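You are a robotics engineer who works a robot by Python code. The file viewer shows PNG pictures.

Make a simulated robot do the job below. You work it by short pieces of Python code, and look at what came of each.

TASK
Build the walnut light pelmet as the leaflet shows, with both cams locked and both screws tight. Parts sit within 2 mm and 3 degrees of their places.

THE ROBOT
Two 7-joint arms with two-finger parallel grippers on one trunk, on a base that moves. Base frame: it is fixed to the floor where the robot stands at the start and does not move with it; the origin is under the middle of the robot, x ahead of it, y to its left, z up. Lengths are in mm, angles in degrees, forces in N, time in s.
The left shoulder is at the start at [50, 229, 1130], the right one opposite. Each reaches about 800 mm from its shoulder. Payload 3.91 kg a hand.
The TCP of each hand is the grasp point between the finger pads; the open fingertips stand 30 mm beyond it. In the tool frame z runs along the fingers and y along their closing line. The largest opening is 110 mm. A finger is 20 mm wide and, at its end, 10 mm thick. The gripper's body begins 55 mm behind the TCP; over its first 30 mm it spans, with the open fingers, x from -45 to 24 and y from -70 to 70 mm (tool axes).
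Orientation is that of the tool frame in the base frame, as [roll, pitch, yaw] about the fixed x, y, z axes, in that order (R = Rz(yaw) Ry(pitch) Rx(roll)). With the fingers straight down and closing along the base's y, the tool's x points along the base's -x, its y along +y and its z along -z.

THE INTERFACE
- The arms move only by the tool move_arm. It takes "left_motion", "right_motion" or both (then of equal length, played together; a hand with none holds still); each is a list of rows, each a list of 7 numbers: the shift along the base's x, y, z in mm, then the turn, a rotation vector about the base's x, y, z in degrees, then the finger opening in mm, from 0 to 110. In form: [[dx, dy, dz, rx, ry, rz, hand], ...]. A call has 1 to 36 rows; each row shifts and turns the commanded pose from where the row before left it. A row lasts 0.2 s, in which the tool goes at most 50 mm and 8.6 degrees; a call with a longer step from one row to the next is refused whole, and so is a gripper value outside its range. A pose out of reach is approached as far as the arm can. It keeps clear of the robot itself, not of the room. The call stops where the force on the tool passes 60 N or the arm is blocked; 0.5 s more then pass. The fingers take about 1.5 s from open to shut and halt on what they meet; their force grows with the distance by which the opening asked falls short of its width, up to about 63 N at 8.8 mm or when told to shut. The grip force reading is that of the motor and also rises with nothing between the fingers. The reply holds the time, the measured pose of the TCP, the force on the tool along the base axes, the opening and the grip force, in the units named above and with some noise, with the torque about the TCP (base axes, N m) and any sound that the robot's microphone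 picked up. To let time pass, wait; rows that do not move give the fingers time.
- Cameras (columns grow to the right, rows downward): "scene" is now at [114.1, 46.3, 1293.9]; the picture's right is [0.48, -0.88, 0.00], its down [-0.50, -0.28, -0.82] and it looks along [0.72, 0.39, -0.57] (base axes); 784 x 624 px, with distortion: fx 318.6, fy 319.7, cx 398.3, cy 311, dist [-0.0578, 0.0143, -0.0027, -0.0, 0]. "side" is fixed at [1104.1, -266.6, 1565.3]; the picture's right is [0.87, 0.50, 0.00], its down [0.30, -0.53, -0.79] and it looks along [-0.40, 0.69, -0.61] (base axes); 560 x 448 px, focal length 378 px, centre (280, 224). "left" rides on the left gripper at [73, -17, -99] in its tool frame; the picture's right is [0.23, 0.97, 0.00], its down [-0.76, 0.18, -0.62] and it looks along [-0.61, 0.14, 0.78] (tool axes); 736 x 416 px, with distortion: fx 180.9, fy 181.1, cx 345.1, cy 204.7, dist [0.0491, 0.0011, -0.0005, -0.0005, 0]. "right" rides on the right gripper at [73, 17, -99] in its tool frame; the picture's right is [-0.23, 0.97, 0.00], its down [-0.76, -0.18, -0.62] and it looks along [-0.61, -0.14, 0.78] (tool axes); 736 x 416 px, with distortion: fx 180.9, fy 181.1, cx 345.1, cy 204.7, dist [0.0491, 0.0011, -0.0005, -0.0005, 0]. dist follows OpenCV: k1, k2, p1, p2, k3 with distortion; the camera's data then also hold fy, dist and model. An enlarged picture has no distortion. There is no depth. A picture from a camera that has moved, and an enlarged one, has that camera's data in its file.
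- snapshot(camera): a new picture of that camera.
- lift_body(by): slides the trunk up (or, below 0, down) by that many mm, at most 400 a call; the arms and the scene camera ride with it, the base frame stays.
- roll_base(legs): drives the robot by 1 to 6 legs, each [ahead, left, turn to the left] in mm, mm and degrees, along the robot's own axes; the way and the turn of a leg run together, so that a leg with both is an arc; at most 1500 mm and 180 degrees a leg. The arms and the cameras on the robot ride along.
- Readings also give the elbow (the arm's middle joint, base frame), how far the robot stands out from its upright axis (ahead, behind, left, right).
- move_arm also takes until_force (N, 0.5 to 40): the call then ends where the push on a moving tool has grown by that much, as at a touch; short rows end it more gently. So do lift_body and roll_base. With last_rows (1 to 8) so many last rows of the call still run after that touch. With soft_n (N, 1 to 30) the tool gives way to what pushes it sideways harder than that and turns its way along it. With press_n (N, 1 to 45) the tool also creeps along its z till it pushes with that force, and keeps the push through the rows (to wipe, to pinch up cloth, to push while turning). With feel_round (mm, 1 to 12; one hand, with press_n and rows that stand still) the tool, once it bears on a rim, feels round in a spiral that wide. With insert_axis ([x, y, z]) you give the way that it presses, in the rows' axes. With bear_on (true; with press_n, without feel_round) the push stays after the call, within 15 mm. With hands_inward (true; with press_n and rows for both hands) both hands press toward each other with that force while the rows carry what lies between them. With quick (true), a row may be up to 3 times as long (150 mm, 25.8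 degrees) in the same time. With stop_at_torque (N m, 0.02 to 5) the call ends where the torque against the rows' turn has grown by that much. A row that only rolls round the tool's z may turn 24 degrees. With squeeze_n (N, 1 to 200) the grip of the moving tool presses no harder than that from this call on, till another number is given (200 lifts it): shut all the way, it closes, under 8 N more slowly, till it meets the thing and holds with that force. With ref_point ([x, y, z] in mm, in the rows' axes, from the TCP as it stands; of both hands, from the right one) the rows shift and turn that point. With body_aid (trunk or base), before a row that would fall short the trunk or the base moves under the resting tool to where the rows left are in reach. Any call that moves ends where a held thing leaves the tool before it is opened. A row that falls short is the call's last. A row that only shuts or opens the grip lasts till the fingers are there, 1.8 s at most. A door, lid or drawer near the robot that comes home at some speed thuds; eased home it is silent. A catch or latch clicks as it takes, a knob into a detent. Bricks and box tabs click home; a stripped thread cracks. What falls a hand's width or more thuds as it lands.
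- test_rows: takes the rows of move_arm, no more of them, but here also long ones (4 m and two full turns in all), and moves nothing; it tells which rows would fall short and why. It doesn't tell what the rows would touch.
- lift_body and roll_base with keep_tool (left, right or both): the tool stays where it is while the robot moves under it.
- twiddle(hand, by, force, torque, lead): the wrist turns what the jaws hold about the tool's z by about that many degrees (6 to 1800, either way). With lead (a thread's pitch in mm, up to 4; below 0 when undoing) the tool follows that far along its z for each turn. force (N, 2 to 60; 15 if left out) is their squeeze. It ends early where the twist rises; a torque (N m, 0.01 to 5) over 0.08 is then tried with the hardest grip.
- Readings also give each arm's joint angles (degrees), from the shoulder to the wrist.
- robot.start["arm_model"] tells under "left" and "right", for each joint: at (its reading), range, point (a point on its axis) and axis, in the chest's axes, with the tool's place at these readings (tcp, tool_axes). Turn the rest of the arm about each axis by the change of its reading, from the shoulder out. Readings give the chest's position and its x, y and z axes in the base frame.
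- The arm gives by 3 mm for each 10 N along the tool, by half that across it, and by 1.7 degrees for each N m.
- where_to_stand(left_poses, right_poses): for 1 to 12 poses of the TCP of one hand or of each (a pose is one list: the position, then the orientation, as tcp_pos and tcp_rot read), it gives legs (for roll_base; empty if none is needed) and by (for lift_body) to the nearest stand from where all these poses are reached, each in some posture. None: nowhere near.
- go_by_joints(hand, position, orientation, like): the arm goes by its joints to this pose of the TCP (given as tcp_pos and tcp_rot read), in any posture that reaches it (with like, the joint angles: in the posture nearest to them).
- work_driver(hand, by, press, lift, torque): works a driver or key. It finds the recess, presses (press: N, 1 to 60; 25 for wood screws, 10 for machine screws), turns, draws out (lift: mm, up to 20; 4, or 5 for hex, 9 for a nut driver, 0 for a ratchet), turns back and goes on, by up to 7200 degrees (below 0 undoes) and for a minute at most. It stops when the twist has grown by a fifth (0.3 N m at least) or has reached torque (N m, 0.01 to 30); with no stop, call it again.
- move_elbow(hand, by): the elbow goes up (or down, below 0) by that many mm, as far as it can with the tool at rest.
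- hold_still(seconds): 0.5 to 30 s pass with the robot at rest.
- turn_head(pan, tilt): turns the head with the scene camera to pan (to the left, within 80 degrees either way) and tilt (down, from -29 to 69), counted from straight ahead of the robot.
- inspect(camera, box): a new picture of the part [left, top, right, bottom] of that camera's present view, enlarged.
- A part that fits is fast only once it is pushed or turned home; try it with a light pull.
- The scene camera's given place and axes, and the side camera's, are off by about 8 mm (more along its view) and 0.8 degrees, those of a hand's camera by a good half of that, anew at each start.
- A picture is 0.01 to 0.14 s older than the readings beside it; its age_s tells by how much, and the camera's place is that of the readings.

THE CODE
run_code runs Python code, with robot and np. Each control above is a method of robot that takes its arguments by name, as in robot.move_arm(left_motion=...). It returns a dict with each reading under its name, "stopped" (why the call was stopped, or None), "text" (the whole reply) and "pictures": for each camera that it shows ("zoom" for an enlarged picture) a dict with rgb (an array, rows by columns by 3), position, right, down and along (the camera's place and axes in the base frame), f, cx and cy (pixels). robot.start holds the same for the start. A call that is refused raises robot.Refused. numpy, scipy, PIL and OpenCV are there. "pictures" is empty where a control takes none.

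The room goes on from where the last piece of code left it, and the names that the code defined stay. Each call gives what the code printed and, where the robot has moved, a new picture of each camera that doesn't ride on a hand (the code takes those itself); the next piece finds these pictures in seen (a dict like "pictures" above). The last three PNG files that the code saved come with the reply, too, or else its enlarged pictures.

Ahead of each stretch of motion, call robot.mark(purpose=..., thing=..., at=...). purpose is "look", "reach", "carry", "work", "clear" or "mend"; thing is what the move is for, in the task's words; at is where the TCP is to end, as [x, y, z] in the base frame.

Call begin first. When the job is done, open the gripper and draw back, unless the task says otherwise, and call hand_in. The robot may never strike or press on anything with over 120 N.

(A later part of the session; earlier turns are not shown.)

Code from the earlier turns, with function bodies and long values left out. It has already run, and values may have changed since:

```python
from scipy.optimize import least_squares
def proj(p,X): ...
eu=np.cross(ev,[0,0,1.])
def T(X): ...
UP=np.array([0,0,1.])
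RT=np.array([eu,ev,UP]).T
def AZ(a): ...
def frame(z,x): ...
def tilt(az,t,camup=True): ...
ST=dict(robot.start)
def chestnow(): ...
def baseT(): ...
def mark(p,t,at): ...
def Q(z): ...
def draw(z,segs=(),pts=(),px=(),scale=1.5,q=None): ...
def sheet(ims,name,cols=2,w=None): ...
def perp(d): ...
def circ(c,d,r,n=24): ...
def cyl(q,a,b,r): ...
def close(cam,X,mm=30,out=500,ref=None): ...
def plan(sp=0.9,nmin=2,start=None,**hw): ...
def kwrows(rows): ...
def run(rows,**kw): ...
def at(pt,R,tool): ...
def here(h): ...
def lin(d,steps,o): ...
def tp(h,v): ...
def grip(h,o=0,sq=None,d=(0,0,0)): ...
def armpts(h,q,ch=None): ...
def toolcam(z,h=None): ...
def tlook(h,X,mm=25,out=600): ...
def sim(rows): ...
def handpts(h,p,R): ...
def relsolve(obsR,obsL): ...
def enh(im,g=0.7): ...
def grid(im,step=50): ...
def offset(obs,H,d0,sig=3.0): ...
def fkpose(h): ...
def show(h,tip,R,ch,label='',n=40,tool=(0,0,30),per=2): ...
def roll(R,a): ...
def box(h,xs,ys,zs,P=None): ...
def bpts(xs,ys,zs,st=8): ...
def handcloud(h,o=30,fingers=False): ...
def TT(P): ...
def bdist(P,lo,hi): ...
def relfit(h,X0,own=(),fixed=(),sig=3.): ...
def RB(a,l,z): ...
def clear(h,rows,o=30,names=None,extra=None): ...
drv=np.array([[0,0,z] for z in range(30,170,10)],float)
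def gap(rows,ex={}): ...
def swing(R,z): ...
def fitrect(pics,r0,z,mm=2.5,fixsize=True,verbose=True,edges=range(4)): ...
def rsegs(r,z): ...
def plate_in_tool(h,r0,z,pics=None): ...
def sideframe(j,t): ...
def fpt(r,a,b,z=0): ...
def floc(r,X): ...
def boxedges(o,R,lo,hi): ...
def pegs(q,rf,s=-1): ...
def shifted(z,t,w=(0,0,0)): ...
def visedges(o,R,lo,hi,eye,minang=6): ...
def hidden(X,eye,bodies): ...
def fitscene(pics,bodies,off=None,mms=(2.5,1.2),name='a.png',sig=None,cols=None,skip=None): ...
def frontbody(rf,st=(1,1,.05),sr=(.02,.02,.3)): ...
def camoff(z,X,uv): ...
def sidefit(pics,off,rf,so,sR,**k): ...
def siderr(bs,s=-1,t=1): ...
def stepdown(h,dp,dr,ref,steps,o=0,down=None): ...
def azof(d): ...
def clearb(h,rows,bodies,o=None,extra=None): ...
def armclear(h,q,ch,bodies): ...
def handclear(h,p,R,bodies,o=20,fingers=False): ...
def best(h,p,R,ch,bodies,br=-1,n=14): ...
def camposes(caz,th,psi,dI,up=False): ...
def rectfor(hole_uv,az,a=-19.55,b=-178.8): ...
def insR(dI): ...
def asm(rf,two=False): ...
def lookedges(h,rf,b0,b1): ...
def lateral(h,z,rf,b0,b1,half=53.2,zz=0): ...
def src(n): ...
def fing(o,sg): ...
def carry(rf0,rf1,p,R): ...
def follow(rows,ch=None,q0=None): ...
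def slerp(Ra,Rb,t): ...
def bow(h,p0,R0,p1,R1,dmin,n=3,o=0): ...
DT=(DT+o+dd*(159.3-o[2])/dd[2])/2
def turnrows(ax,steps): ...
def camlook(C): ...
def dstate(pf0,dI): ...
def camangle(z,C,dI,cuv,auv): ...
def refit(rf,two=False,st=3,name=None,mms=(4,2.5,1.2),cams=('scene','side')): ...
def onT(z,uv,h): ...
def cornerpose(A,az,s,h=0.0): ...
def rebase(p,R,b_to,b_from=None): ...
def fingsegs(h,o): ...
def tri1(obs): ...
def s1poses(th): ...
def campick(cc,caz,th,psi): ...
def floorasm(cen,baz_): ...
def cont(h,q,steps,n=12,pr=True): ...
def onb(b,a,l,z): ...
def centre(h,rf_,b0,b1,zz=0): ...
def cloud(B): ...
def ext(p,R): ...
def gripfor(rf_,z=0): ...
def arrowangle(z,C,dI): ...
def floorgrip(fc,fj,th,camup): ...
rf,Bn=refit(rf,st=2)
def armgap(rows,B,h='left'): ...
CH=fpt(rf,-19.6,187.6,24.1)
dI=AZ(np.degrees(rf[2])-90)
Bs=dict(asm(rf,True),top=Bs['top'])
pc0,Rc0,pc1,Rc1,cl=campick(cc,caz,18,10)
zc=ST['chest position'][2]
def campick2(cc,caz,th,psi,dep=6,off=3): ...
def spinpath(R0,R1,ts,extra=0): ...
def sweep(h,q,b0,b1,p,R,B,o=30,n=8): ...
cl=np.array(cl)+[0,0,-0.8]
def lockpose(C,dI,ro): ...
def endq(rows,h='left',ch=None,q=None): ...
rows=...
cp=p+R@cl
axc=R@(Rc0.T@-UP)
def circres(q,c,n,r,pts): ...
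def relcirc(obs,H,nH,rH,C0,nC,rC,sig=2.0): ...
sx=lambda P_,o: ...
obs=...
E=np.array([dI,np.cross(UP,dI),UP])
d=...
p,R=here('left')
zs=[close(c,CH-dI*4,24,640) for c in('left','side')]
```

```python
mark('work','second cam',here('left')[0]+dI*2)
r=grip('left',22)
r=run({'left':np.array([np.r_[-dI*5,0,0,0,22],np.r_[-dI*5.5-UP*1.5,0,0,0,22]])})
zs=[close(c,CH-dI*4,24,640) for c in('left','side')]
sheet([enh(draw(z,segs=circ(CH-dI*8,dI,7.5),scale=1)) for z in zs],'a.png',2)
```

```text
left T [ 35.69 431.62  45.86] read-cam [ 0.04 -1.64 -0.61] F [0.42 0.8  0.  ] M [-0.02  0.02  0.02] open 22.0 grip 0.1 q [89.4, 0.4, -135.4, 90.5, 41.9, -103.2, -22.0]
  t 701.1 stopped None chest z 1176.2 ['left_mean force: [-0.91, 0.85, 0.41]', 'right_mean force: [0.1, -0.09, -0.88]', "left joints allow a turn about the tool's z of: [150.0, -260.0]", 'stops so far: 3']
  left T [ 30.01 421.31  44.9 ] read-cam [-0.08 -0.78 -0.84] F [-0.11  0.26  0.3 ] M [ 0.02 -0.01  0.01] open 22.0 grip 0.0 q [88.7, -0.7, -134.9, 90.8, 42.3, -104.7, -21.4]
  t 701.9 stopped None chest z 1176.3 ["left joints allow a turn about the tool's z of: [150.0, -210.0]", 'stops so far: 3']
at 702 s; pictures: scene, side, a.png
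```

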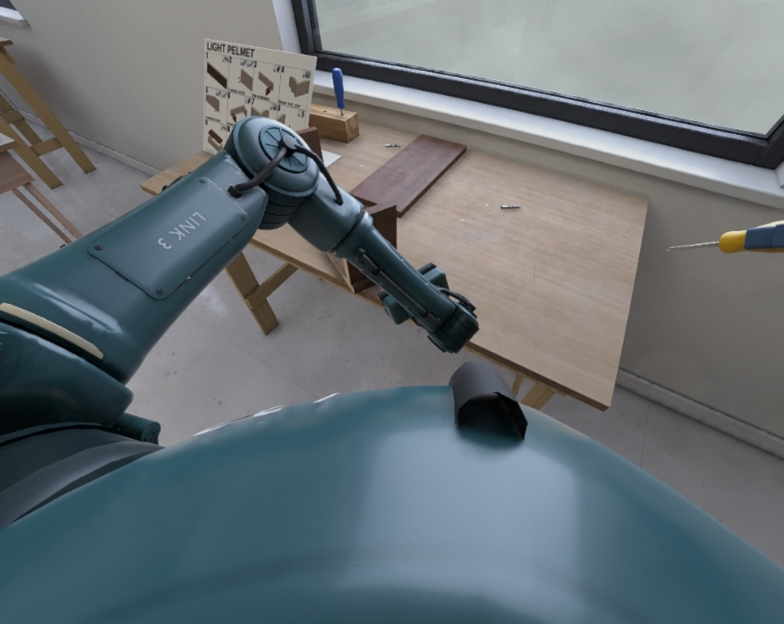

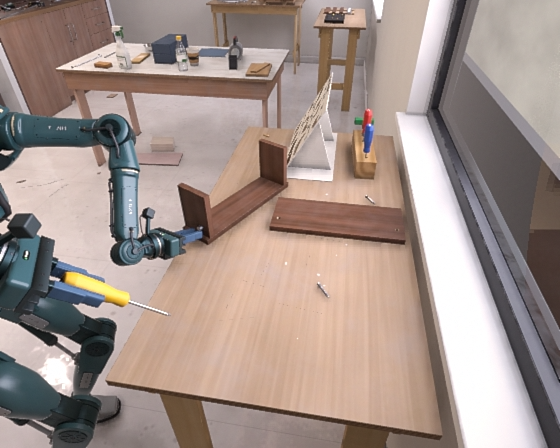

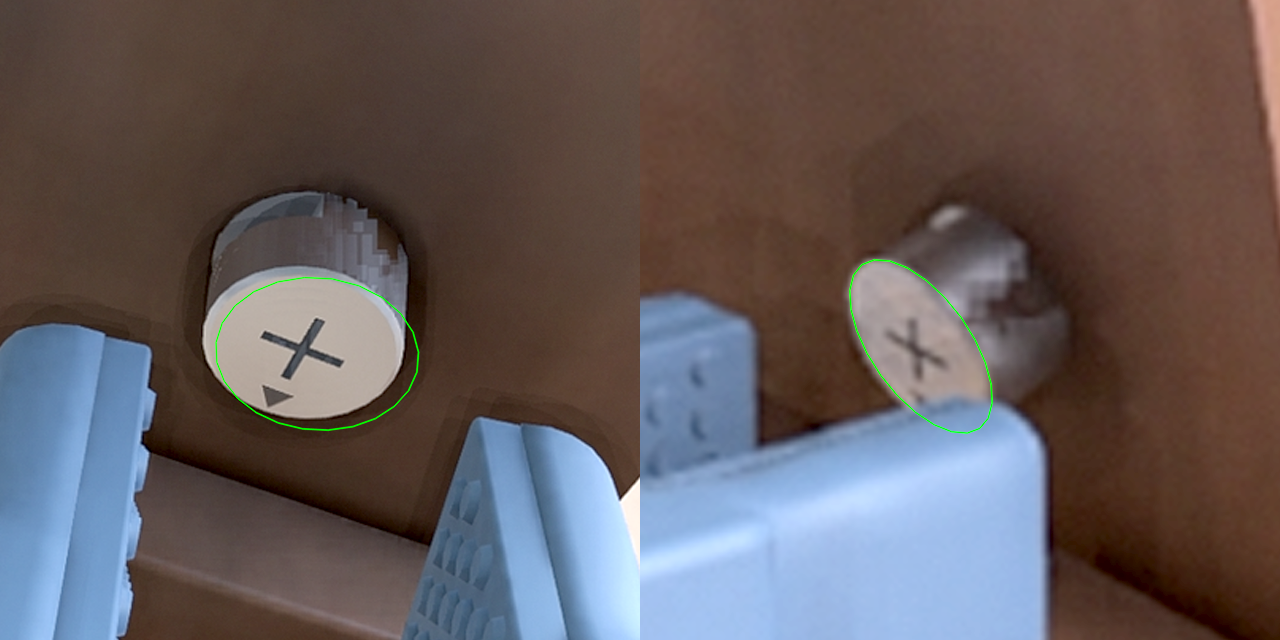

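```python
r=grip('left',0)
p0=here('left')[0]
r=run({'left':lin(dI,[1.5,2,2,2,2,1.5,1.5,1],0)},until_force=4)
print('moved',E@(here('left')[0]-p0))
zs=[close(c,CH-dI*2,24,640) for c in('left','side')]
sheet([enh(draw(z,segs=circ(CH,dI,7.5),scale=1)) for z in zs],'a.png',2)
```

```text
left T [ 31.19 422.22  45.34] read-cam [ 0.81 -1.31 -1.99] F [-0.1   0.57 -0.1 ] M [-0.04 -0.02 -0.02] open 0.0 grip 29.0 q [88.7, -0.5, -134.9, 90.7, 42.2, -104.6, -21.5]
  t 703.1 stopped None chest z 1176.3 ['left_mean force: [-0.04, -0.07, -0.01]', 'right_mean force: [0.08, 0.19, -0.79]', "left joints allow a turn about the tool's z of: [150.0, -210.0]", 'stops so far: 3']
  left T [ 36.46 433.52  44.38] read-cam [ 0.02 -0.51 -1.53] F [-0.54 -2.79 -0.6 ] M [ 0.02 -0.01  0.01] open 0.0 grip 43.7 q [89.0, 0.7, -135.4, 90.3, 41.4, -103.0, -22.2]
  t 705.1 stopped None chest z 1176.2 ["left joints allow a turn about the tool's z of: [150.0, -260.0]", 'stops so far: 3']
moved [12.45  0.62 -0.96]
at 705 s; pictures: scene, side, a.png
```

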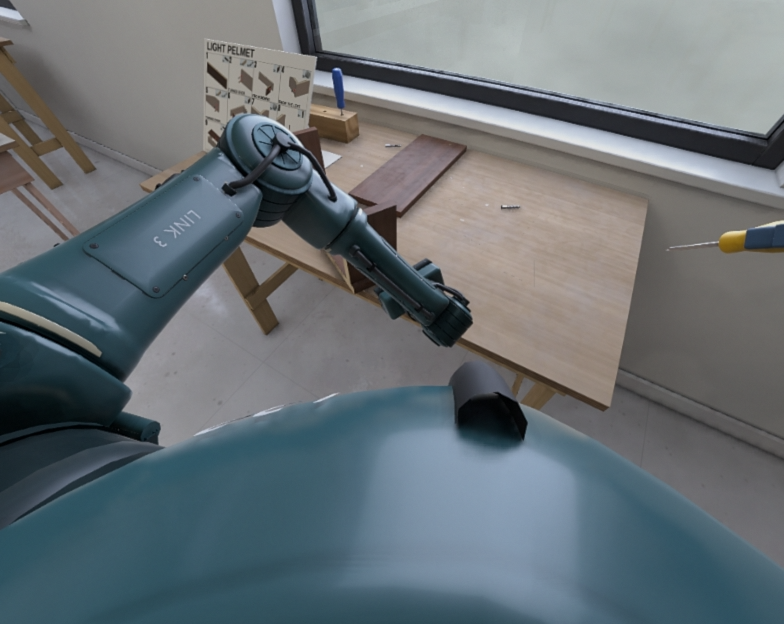

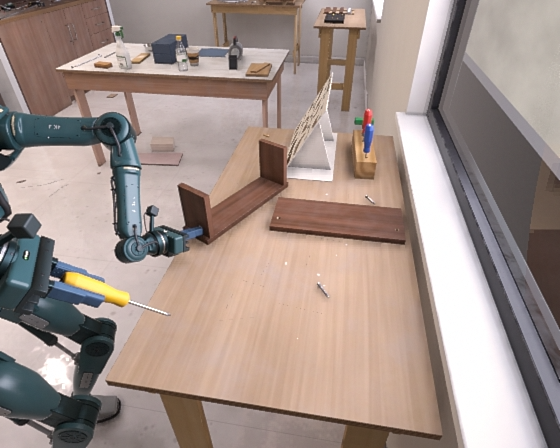

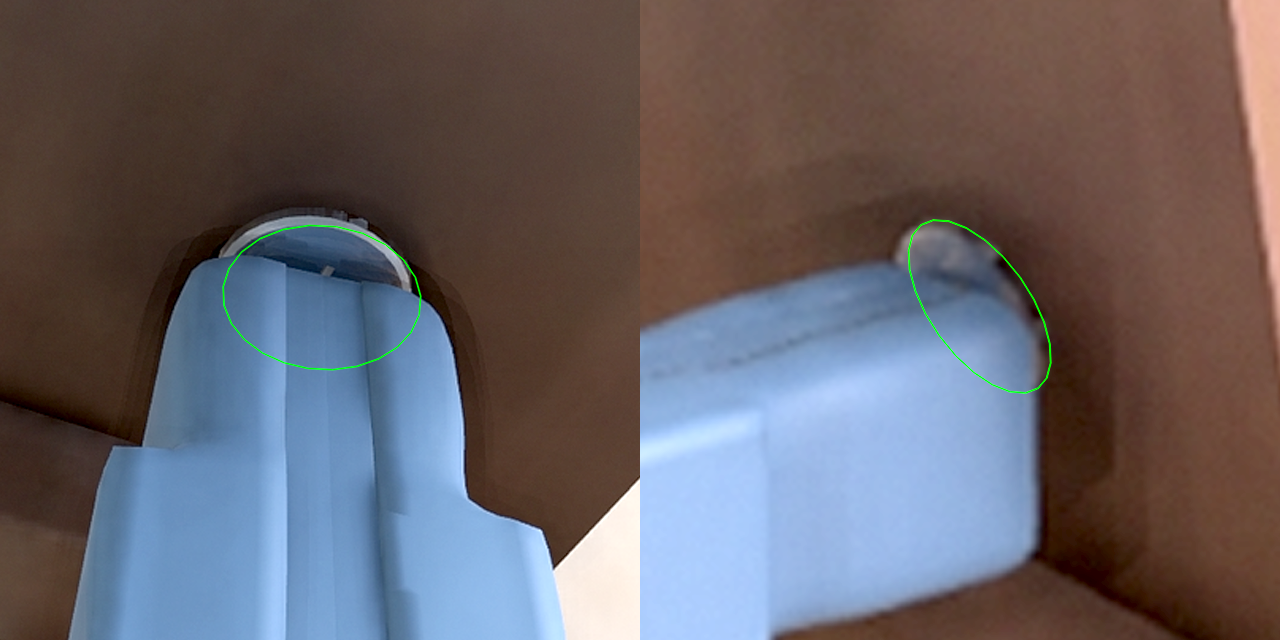

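```python
p,R=here('left'); Rg=frame(-UP,dI); pg=fpt(rf,0,62,17)
wl=[(p-dI*35+UP*15,R,0),(p-dI*35+UP*120,slerp(R,Rg,0.35),30),(fpt(rf,0,190,205),slerp(R,Rg,0.7),80),(fpt(rf,0,85,185),Rg,100),(pg+UP*32,Rg,100)]
rows=plan(left=wl); print(len(rows['left'])); clearb('left',rows,Bs); armgap(rows,Bs); follow(rows); print(robot.test_rows(**kwrows(rows))['text'])
pr,Rr=here('right'); print(T(pr),ST['right_joint angles'])
for ro in(-148,-58):
    P_,R_=lockpose(CH-dI*12,dI,ro)
    Rs,a=spinpath(Rr,R_,[(0,0)]); print('roll',ro,'spin',a)
    wr=bow('right',pr,Rr,P_-dI*70+UP*40,R_,280)+[(P_-dI*70+UP*40,R_,0),(P_,R_,0)]
    rr=plan(right=wr); print(len(rr['right'])); follow(rr); clearb('right',rr,Bs,o=27,extra=drv)
    q=endq(rr,'right'); b=(*baseT(),zc)
    cont('right',q,[(b,*lockpose(CH+dI*2,dI,x)) for x in(ro,ro+60,ro+120,ro+180)])
```

```text
17
s7 s28 s35 s35 s33 s27 s18 s17 s19 s23 s37 s62 s76 s57 f44 f25 f19
arm [80, 95, 133, 149, 165, 178, 186, 193, 197, 197, 194, 184, 160, 131, 107, 93, 89]
   left [  89.    1. -135.   91.   42. -104.  -22.] 0.0 el [-138.  470.  318.]
   left [ 100.    8. -123.  104.   53. -102.  -30.] 0.0 el [-152.  504.  378.]
   left [ 108.   23. -111.  105.   70.  -92.  -50.] 0.0 el [-200.  569.  420.]
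   left [ 108.   33. -104.   90.   88.  -87.  -78.] 0.0 el [-236.  609.  414.]
   left [  97.   29. -102.   58.   99.  -86. -108.] 0.0 el [-213.  599.  367.]
   left [  88.   26. -103.   50.   98.  -78. -112.] 0.0 el [-202.  588.  322.]
   left [  87.   26. -103.   50.   98.  -78. -113.] 0.0 el [-201.  586.  318.]
every row is in reach
[ 59.11 -14.1  300.14] [113.7, 89.9, -89.3, 137.8, 80.3, -70.6, -139.6]
roll -148 spin -162.16964435466002
28
   right [ 113.   90.  -90.  138.   79.  -70. -140.] 0.0 el [-179. -339.  345.]
   right [ 104.   82.  -98.  136.   45.  -58. -150.] 0.0 el [-140. -320.  349.]
   right [  92.   71. -107.  135.    1.  -56. -151.] 0.0 el [ -94. -288.  333.]
   right [  81.   60. -117.  134.  -34.  -64. -162.] 0.0 el [ -54. -244.  300.]
   right [  92.   32. -147.  130.  -50.  -84. -172.] 2.6 el [  10. -115.  328.]
   right [  86.   14. -147.  112.  -51.  -76. -172.] 125.6 el [ 12. -18. 296.]
   right [  85.   10. -147.  108.  -48.  -77. -172.] 125.2 el [  8.   3. 290.]
t186 t186 t185 t185 t185 t185 t184 t183 t181 t179 t176 t163 t151 t141 t132 t122 t110 t99 t89 t80 t72 t66 t62 t62 t50 t31 s16 s11
   [  77.   15. -137.  105.  -52.  -71. -133.] e0.0 el [  3. -28. 251.]
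   [  68.   23. -125.  105.  -57.  -62.  -80.] e0.0 el [ -9. -70. 215.]
   [  59.   28. -114.  105.  -61.  -54.  -26.] e0.0 el [ -28. -100.  183.]
roll -58 spin -72.16964435466
17
   right [ 113.   89.  -90.  138.   79.  -69. -140.] 0.0 el [-178. -339.  345.]
   right [ 103.   81.  -99.  135.   51.  -50. -137.] 0.0 el [-138. -319.  347.]
   right [  85.   70. -105.  135.    2.  -44. -119.] 0.0 el [ -87. -282.  320.]
   right [  69.   58. -108.  134.  -35.  -52. -115.] 0.0 el [ -58. -239.  264.]
   right [  59.   45. -114.  127.  -59.  -56. -121.] 0.0 el [ -45. -189.  211.]
   right [  57.   31. -113.  109.  -63.  -53. -118.] 0.0 el [ -35. -119.  178.]
   right [  57.   30. -113.  107.  -63.  -53. -117.] 0.0 el [ -35. -114.  176.]
t185 t182 t176 t168 t157 t144 t130 t120 t111 t93 t80 t73 t72 t61 s33 s16 s11
   [  48.   31. -100.  105.  -64.  -44.  -62.] e0.0 el [ -58. -123.  147.]
   [ 38.  31. -89. 105. -67. -36.  -8.] e0.0 el [ -88. -136.  119.]
   [ 27.  30. -76. 105. -68. -27.  46.] e0.0 el [-126. -143.   91.]
at 705 s; pictures: scene, side
```

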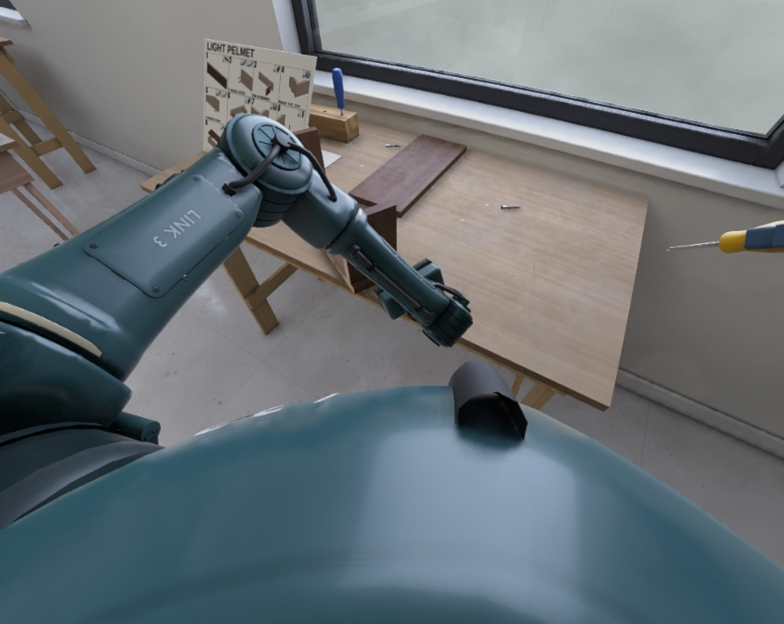

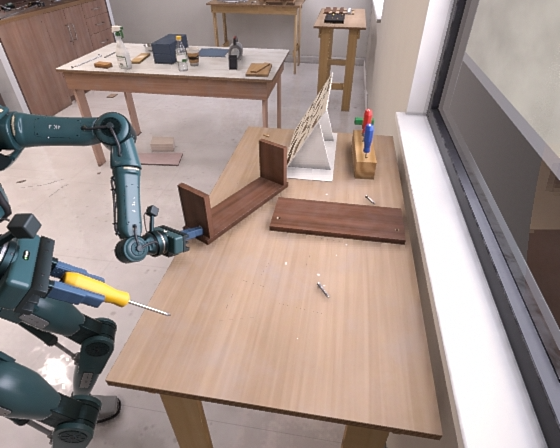

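```python
azI=azof(dI); Rg=tilt(azI,17,True); pg=at(fpt(rf,0,12,-14.5),Rg,(-10,0,30)); print(T(pg), best('left',pg,Rg,chestnow(),Bs))
wl=[(p-dI*45+UP*20,R,0),(p-dI*50+UP*135,slerp(R,Rg,0.35),30),(fpt(rf,0,195,225),slerp(R,Rg,0.7),80),(fpt(rf,0,75,195),Rg,100),(pg+UP*30,Rg,100)]
rows=plan(left=wl); print(len(rows['left'])); clearb('left',rows,Bs); armgap(rows,Bs); follow(rows); print(robot.test_rows(**kwrows({'left':np.vstack([rows['left'],lin(-UP,[15,15],110)])}))['text'])
rfL=rf.copy(); rfL[0]-=40; CL=fpt(rfL,-19.6,187.6,24.1); BL=dict(asm(rfL,True),top=Bs['top'])
for ro in range(-60,141,20): print(ro,round(handclear('right',*lockpose(CL+dI*12,dI,ro),BL,27,True)),end=' | ')
P_,R_=lockpose(CL-dI*12,dI,-58)
wr=bow('right',pr,Rr,P_-dI*50+UP*40,R_,280)+[(P_-dI*50+UP*40,R_,0),(P_,R_,0)]
rr=plan(right=wr); follow(rr); print(robot.test_rows(**kwrows({'right':np.vstack([rr['right'],lin(dI,[14],0),turnrows(dI,[30]*6)])}))['text'])
```

```text
[117.35 626.    34.68] None
16
s7 s29 s46 s48 s43 s37 s35 s41 s48 s72 s82 s71 f71 f40 f21 f15
arm [80, 94, 138, 162, 184, 200, 208, 209, 201, 192, 173, 146, 118, 96, 85, 81]
   left [  89.    1. -135.   91.   42. -104.  -22.] 0.0 el [-138.  470.  318.]
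   left [ 101.    6. -122.  105.   54. -106.  -29.] 0.0 el [-149.  494.  383.]
   left [ 111.   24. -109.  105.   72.  -95.  -55.] 0.0 el [-211.  575.  434.]
   left [ 107.   32. -105.   81.   84.  -86.  -88.] 0.0 el [-233.  608.  409.]
   left [  95.   29. -107.   61.   84.  -75. -102.] 0.0 el [-213.  600.  354.]
   left [  88.   26. -107.   51.   84.  -69. -107.] 0.0 el [-200.  586.  321.]
   left [  88.   26. -107.   51.   84.  -69. -107.] 0.0 el [-200.  586.  321.]
every row is in reach
-60 49 | -40 48 | -20 46 | 0 39 | 20 36 | 40 38 | 60 36 | 80 25 | 100 12 | 120 17 | 140 37 |    right [ 113.   89.  -90.  138.   79.  -69. -140.] 0.0 el [-178. -339.  345.]
   right [ 103.   80.  -99.  135.   51.  -51. -136.] 0.0 el [-134. -317.  349.]
   right [  86.   67. -105.  135.    3.  -47. -118.] 0.0 el [ -78. -273.  320.]
   right [  69.   54. -109.  134.  -33.  -57. -116.] 0.0 el [ -46. -221.  259.]
   right [  60.   41. -116.  129.  -55.  -62. -124.] 0.0 el [ -37. -165.  204.]
   right [  56.   28. -117.  113.  -61.  -60. -122.] 0.0 el [ -36. -106.  172.]
   right [  56.   28. -117.  111.  -61.  -60. -122.] 0.0 el [ -37. -102.  170.]
right hand would fall short: row 12, 13, 14, 15, 16, 17, 18, 19, 20, 21, 22, 23, 24 (row 12: the arm would meet the other arm; short by 20.0 mm and 4.0 degrees; the last pose is in reach with the trunk moved by 50.0 mm; with body_aid the robot looks for a place from which the rows are in reach)
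at 705 s; pictures: scene, side
```

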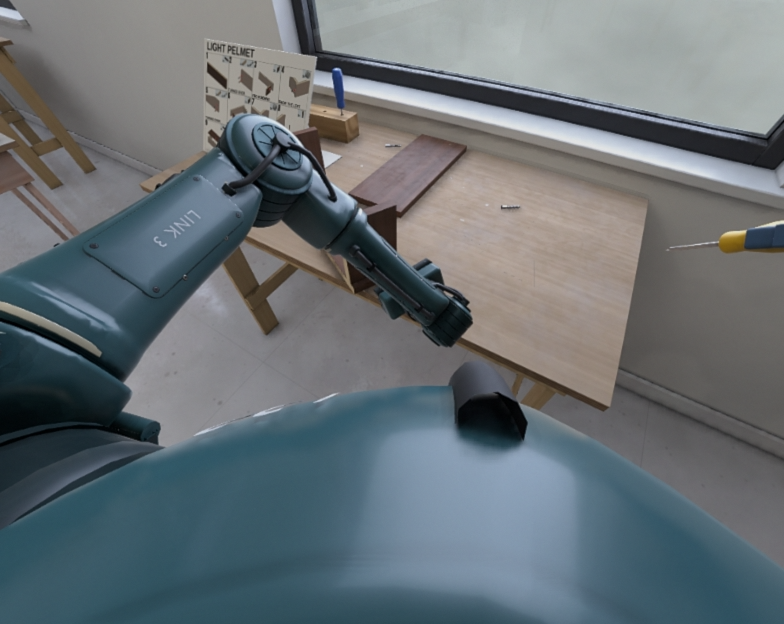

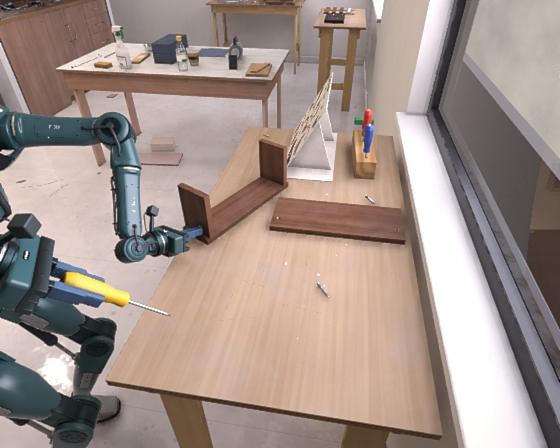

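```python
Rg=tilt(azI,8,True); pg=at(fpt(rf,0,12,-14.5),Rg,(-10,0,30))
wl=[(p-dI*45+UP*20,R,0),(p-dI*50+UP*135,slerp(R,Rg,0.35),30),(fpt(rf,0,195,228),slerp(R,Rg,0.7),80),(fpt(rf,0,75,195),Rg,100),(pg+UP*24,Rg,100)]
rows=plan(left=wl); rows['left'][-3:,6]=110; clearb('left',rows,Bs); armgap(rows,Bs)
t=robot.test_rows(**kwrows({'left':np.vstack([rows['left'],lin(-UP,[12,12],110)])}))['text']; print(t)
if t.startswith('every'):
    mark('reach','front board',pg); r=run(rows)
    print(centre('left',rf,-50,40))
```

```text
s7 s29 s46 s48 s46 s39 s37 s38 s42 s50 s73 s91 s81 f64 f34 f15 f9
arm [80, 94, 138, 159, 180, 196, 206, 213, 212, 205, 194, 176, 150, 124, 103, 90, 86]
every row is in reach
  left T [119.27 631.19  57.61] read-cam [-0.56 -1.3   1.25] F [-0.05 -0.95 -0.1 ] M [ 0.02  0.02 -0.02] open 109.8 grip 0.1 q [84.1, 20.9, -100.3, 34.9, 90.2, -74.2, -120.5]
  t 708.7 stopped None chest z 1179.5 ["left joints allow a turn about the tool's z of: [50.0, -290.0]", 'stops so far: 3']
edges [ 52.22 -52.48] scaled [-83.61  22.29] slope [ 0.26 -0.12] TCP above board -217.63363345489327
(np.float64(-30.65543460603686), np.float64(0.07243923632909059), np.float64(-217.63363345489327))
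at 709 s; pictures: scene, side, a.png
```

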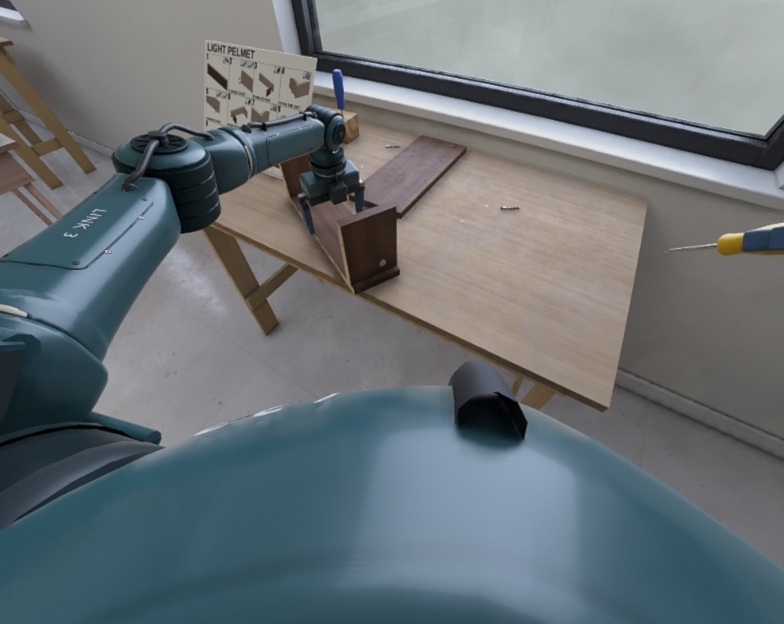

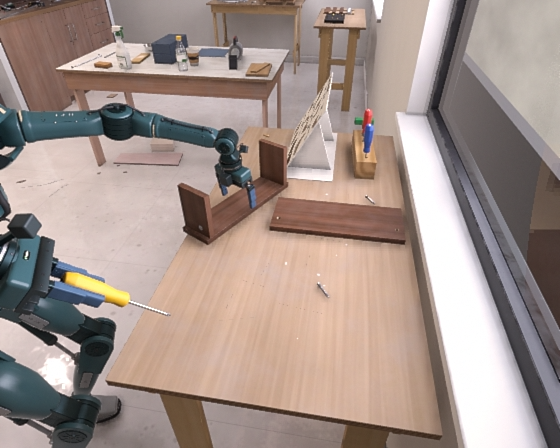

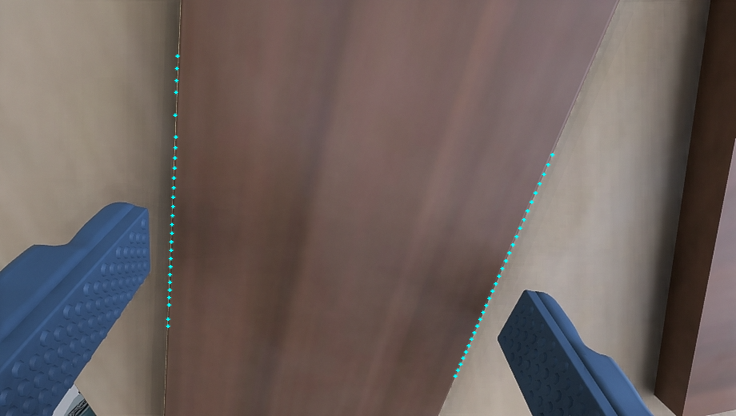

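```python
r=run({'left':lin(-UP,[7,8,6,3],110)},until_force=5)
if not r['stopped']:
    r=grip('left',0,sq=200)
    pL0,RL0=fkpose('left')
    if 103<r['left_opening']<108:
        mark('carry','front board',here('left')[0]-eu*40)
        r=run({'left':lin(-eu,[6,13,14,7],0)})
        mark('work','front board',here('left')[0])
        r=run({'left':np.zeros((4,7))},press_n=16,bear_on=True,insert_axis=[0,0,-1])
        rfL,Bn=refit(rfL,True,name='a.png')
```

```text
left T [120.49 631.79  34.72] read-cam [-0.21 -1.74 -0.47] F [ 1.26 -0.06 -0.3 ] M [-0.    0.02  0.02] open 109.8 grip 0.0 q [81.3, 19.0, -99.7, 30.9, 89.7, -72.1, -122.1]
  t 710.1 stopped None chest z 1179.5 ["left joints allow a turn about the tool's z of: [50.0, -290.0]", 'stops so far: 3']
  left T [120.28 631.99  34.71] read-cam [-0.29 -1.83 -0.45] F [-1.54  2.95 -0.1 ] M [-0.05  0.02 -0.01] open 106.5 grip 62.4 q [81.3, 18.9, -99.7, 30.8, 89.7, -72.2, -122.2]
  t 711.1 stopped None chest z 1179.5 ['left_mean force: [-1.22, 0.61, -0.14]', 'right_mean force: [0.09, 0.14, -0.81]', "left joints allow a turn about the tool's z of: [50.0, -290.0]", 'stops so far: 3']
  left T [ 80.59 632.33  34.36] read-cam [ 0.25 -3.31  0.3 ] F [4.21 0.62 0.1 ] M [ 0.03 -0.03 -0.09] open 106.5 grip 62.5 q [84.7, 31.5, -104.2, 54.4, 88.2, -70.4, -110.9]
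  t 712.3 stopped None chest z 1175.5 ["left joints allow a turn about the tool's z of: [60.0, -280.0]", 'stops so far: 3']
  left T [ 80.59 632.33  34.36] read-cam [ 0.25 -3.31  0.3 ] F [-0.56  0.22 16.1 ] M [ 0.07  0.11 -0.08] open 106.5 grip 63.0 q [84.3, 31.1, -103.9, 53.5, 88.2, -70.5, -111.4]
  t 713.2 stopped None chest z 1175.4 ['left_mean force: [0.57, 0.92, 12.11]', 'left_still pressing with: 16', 'right_mean force: [-0.09, 0.45, -0.77]', "left joints allow a turn about the tool's z of: [60.0, -280.0]", 'stops so far: 3']
edges 51 rms mm 0.5863060334626008
  front moved [ 0.81 -0.17 -0.11  0.07  0.12 -0.05] +- [0.31 0.42 0.13 0.06 0.1  0.03]
  side moved [ 1.56 -3.24  2.05  0.53  0.23 -0.53] +- [0.35 0.55 0.27 0.18 0.11 0.16]
  side2 moved [ 0.65 -0.47  0.17 -0.03 -0.03 -0.09] +- [0.34 0.43 0.17 0.08 0.08 0.11]
  cams [[1.2, 2.7, -0.0], [-0.1, -0.1, 0.1]]
rf [ 83.39 635.74] 152.12041771853185
at 713 s; pictures: scene, side, a.png
```

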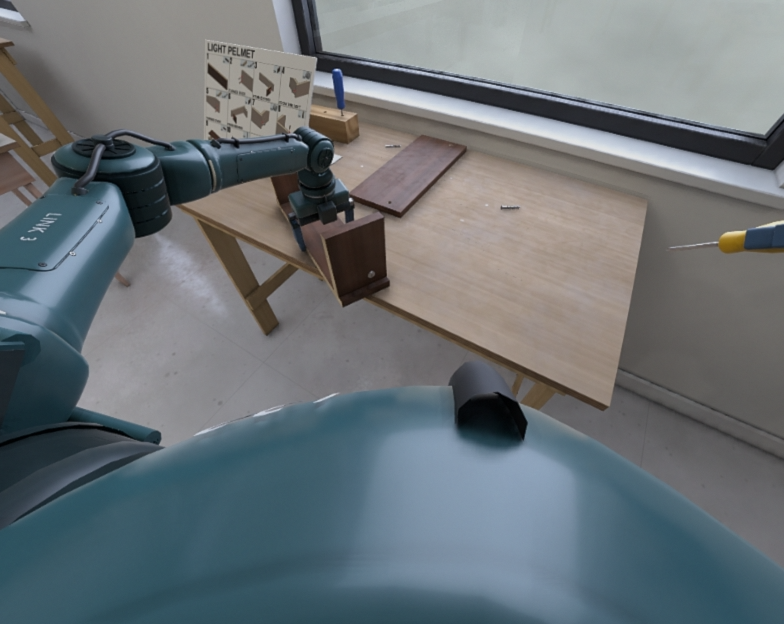

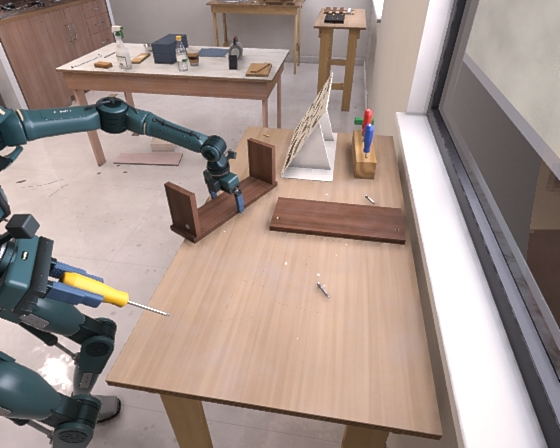

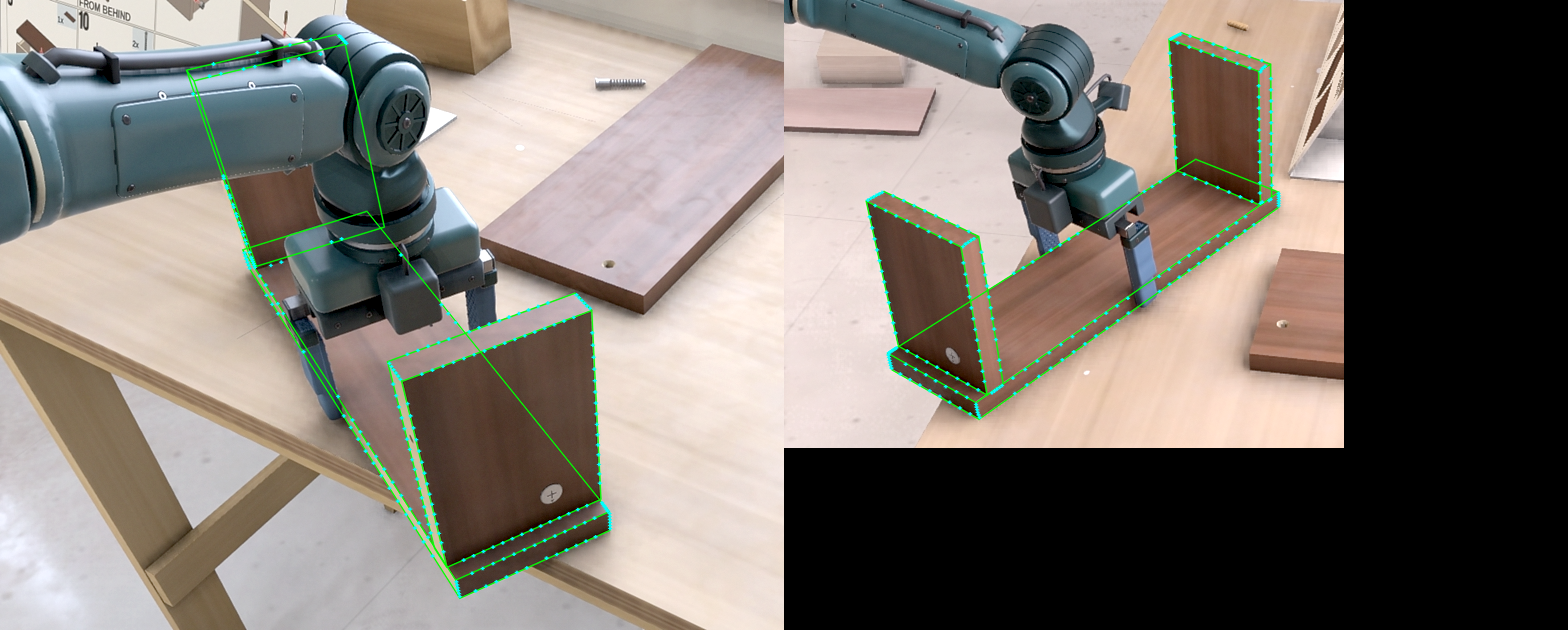

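```python
rf=rfL.copy(); CL=fpt(rf,-19.6,187.6,24.1); dI=AZ(np.degrees(rf[2])-90); E=np.array([dI,np.cross(UP,dI),UP]); BL=dict(asm(rf,True),top=Bs['top'])
pr,Rr=here('right'); P_,R_=lockpose(CL-dI*10,dI,-58)
wr=bow('right',pr,Rr,P_-dI*45+UP*35,R_,280)+[(P_-dI*45+UP*35,R_,0),(P_-dI*15,R_,0),(P_,R_,0)]
rr=plan(right=wr); clearb('right',rr,BL,o=27,extra=drv); gap(rr,{'right':drv})
t=robot.test_rows(**kwrows({'right':np.vstack([rr['right'],lin(dI,[14],0),turnrows(dI,[30]*6)])}))['text']; print(t)
if t.startswith('every'):
    mark('reach','second cam',P_); r=run(rr)
    zs=[close(c,CL-dI*4,20,600) for c in('scene','side','right')]
    tip=tp('right',DT)
    sheet([enh(draw(z,segs=circ(CL-dI*1.2,dI,7.5),pts=[tip],scale=1)) for z in zs],'a.png',3)
```

```text
t185 t181 t175 t167 t156 t142 t127 t116 t108 t94 t86 s81 s59 s51 s31 s15 s9
gap [515, 501, 479, 455, 427, 394, 359, 323, 290, 258, 229, 207, 191, 182, 166, 152, 146]
every row is in reach
  right T [-66.57 312.21  40.62] read-cam [0.68 0.44 1.63] F [-0.88  0.23 -0.9 ] M [-0.03  0.02  0.  ] open 26.5 grip 62.9 q [55.3, 27.8, -115.5, 110.4, -61.9, -58.6, -121.3]
  t 717.6 stopped None chest z 1177.0 ['left_still pressing with: 16', "right joints allow a turn about the tool's z of: [360.0, -70.0]", 'stops so far: 3']
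at 718 s; pictures: scene, side, a.png
```

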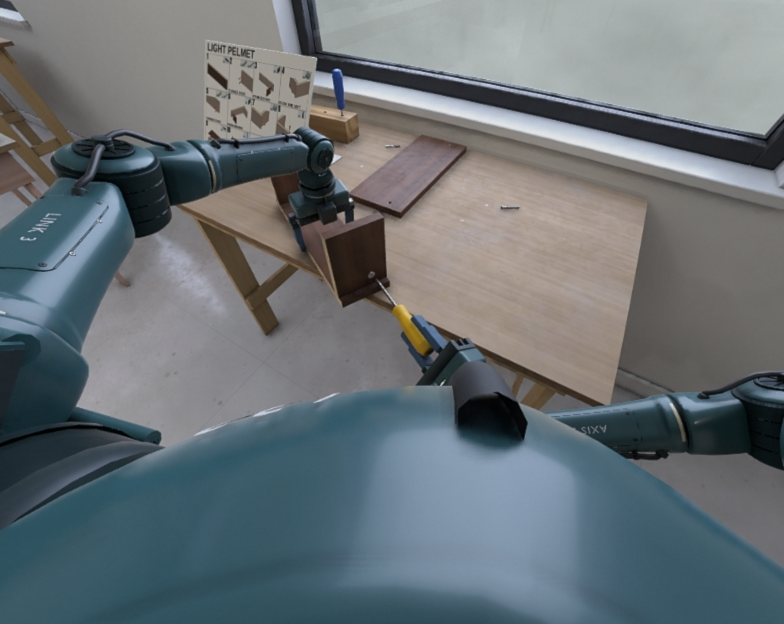

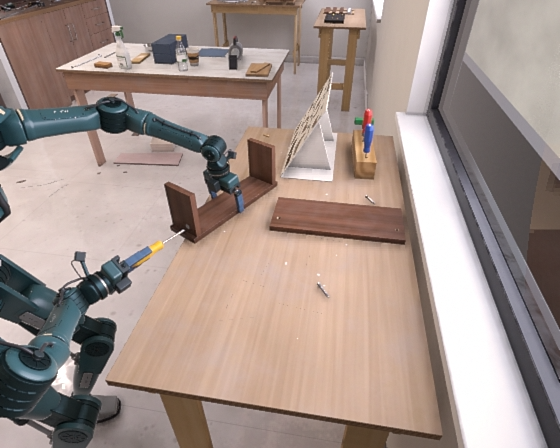

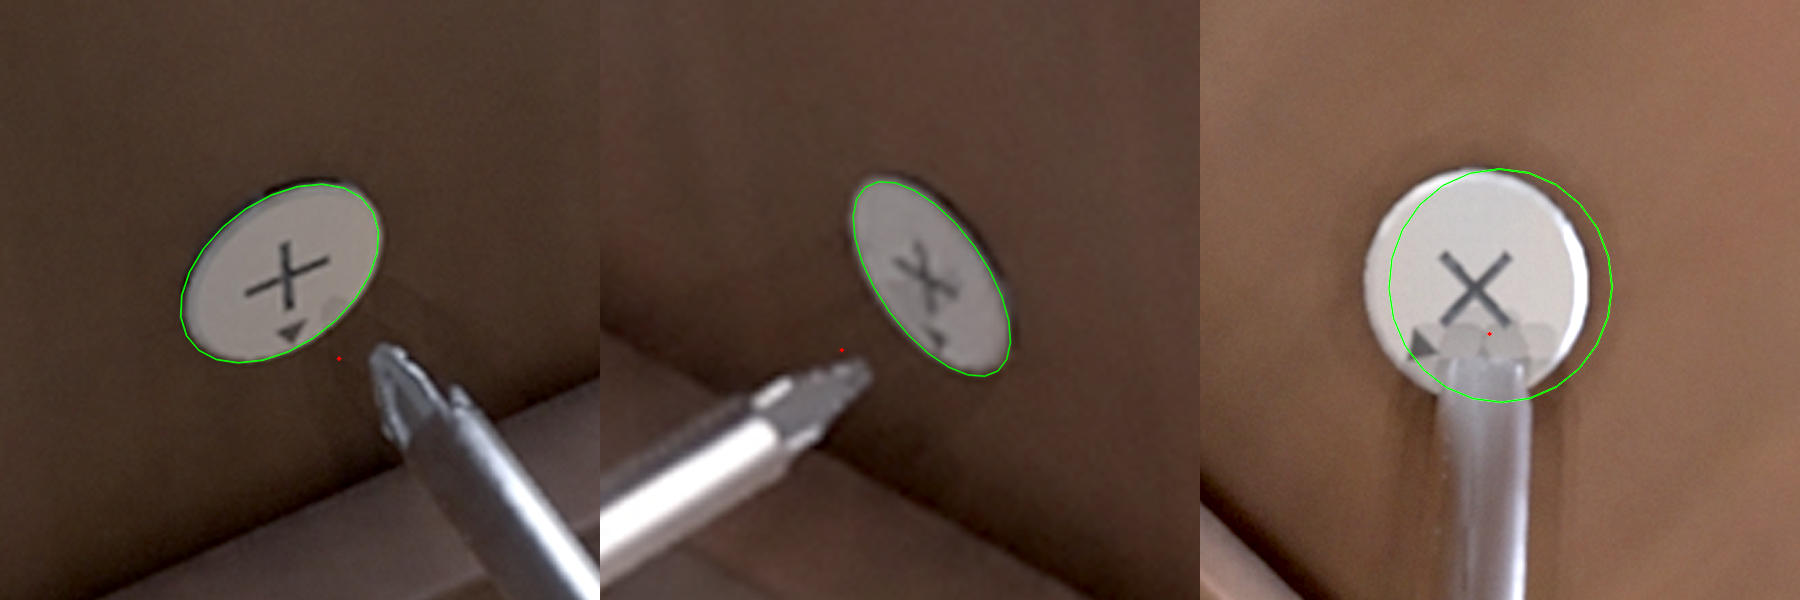

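```python
d=offset([(zs[0],(287,276),(383,350)),(zs[1],(326,278),(266,368))],CL-dI*1.2,CL-dI*1.2-tip); print(E@d)
print(camangle(zs[2],CL-dI*1.2,dI,(276,289),(208,359)))
mark('work','second cam',here('right')[0]+d)
pf0=fkpose('right')
r=run(stepdown('right',d,np.zeros(3),tip,[1,1,2,2,2,2,2,2,2],down=dI),until_force=6); dstate(pf0,dI)
zs=camlook(CL)
```

```text
offset [1.36 8.41 1.32] prior [3.78 7.16 0.89] res [-0.23 -0.37 -0.2   0.36 -0.9   0.1   0.14]
[8.07 2.73 1.32]
(np.float64(1.0198167740515693), np.float64(6.517010439165773))
  right T [-64.15 323.82  43.14] read-cam [ 0.56 -0.8   0.72] F [-0.96 -0.81 -0.7 ] M [-0.11  0.03  0.03] open 26.5 grip 63.2 q [55.6, 26.3, -114.6, 109.2, -60.5, -58.0, -121.8]
  t 719.7 stopped stopped in row 8 (right hand): the force on the tool changed by as much as was asked; the commanded pose now lies on the row's line, as far along as the tool got chest z 1177.1 ['left_still pressing with: 16', "right joints allow a turn about the tool's z of: [360.0, -70.0]", 'stops so far: 3', "stopped in row 8 (right hand): the force on the tool changed by as much as was asked; the commanded pose now lies on the row's line, as far along as the tool got"]
tip moved [10.75  2.32  2.4 ] turned -0.07480633084020637 push -1.1625968517890097 twist -0.022790157571004957 left F [-0.51  0.63 17.1 ]
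at 720 s; pictures: scene, side, a.png
```

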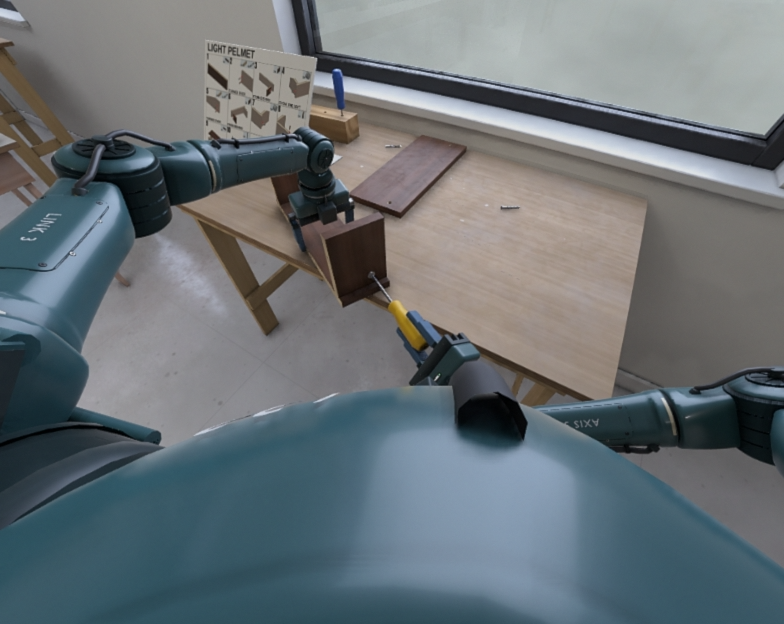

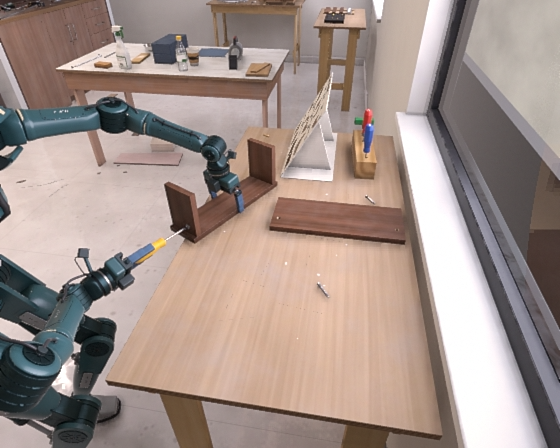

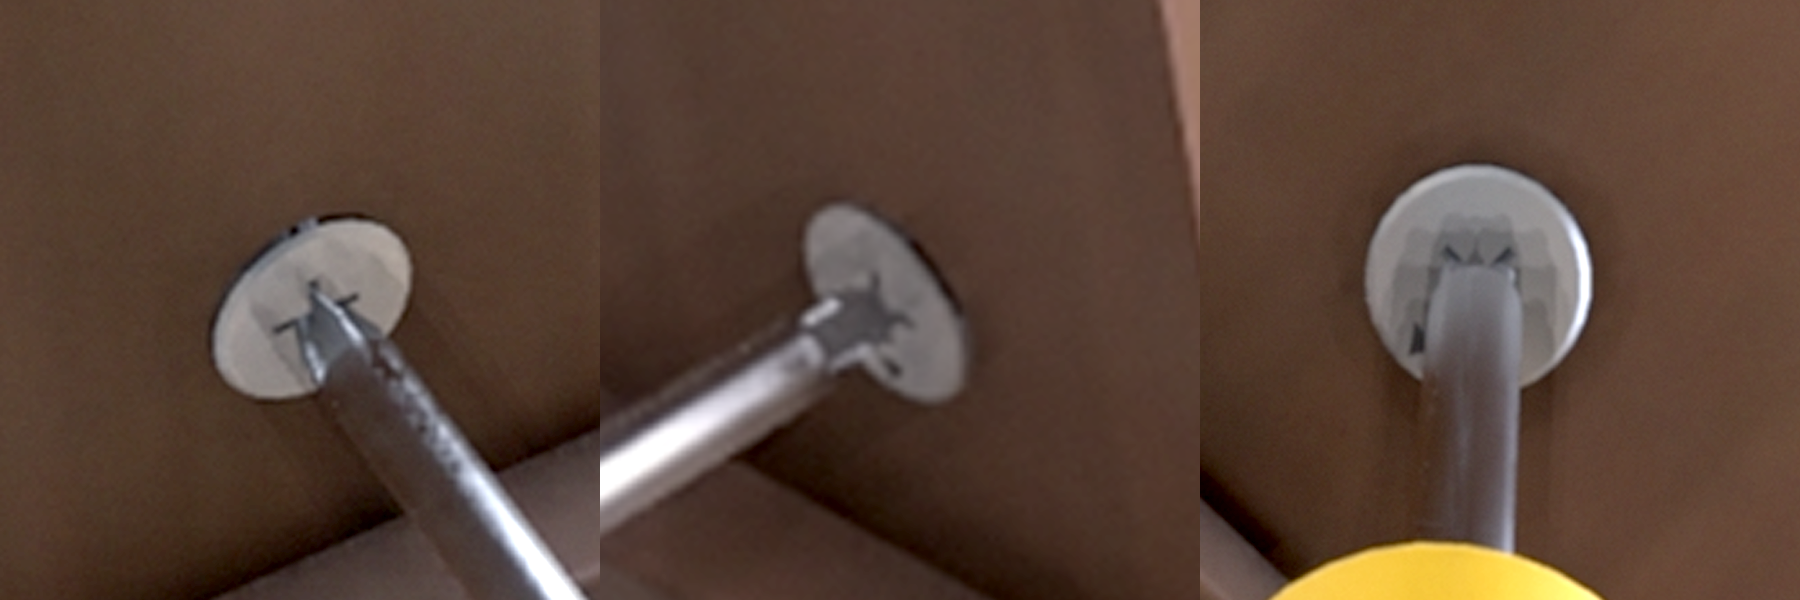

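```python
R=fkpose('right')[1]
r=run({'right':turnrows(dI,[0,0,3,6]+[8]*17+[5])},press_n=18,insert_axis=[float(x) for x in dI],ref_point=[float(x) for x in R@DT],stop_at_torque=0.8); dstate(pf0,dI)
zs=camlook(CL)
```

```text
right T [-58.67 327.68  42.78] read-cam [-0.58  0.73 -1.33] F [ -4.84 -13.89  -0.1 ] M [ 0.05 -0.02 -0.24] open 26.5 grip 63.2 q [26.5, 28.7, -80.5, 108.1, -66.1, -34.5, 10.5]
  t 724.6 stopped None chest z 1177.0 ['left_still pressing with: 16', "right joints allow a turn about the tool's z of: [260.0, -220.0]", 'stops so far: 3']
tip moved [16.94 -1.17 -0.81] turned 149.72699229754147 push -14.540767975317017 twist 0.005844871656615373 left F [ 3.2  11.31 17.  ]
at 725 s; pictures: scene, side, a.png
```

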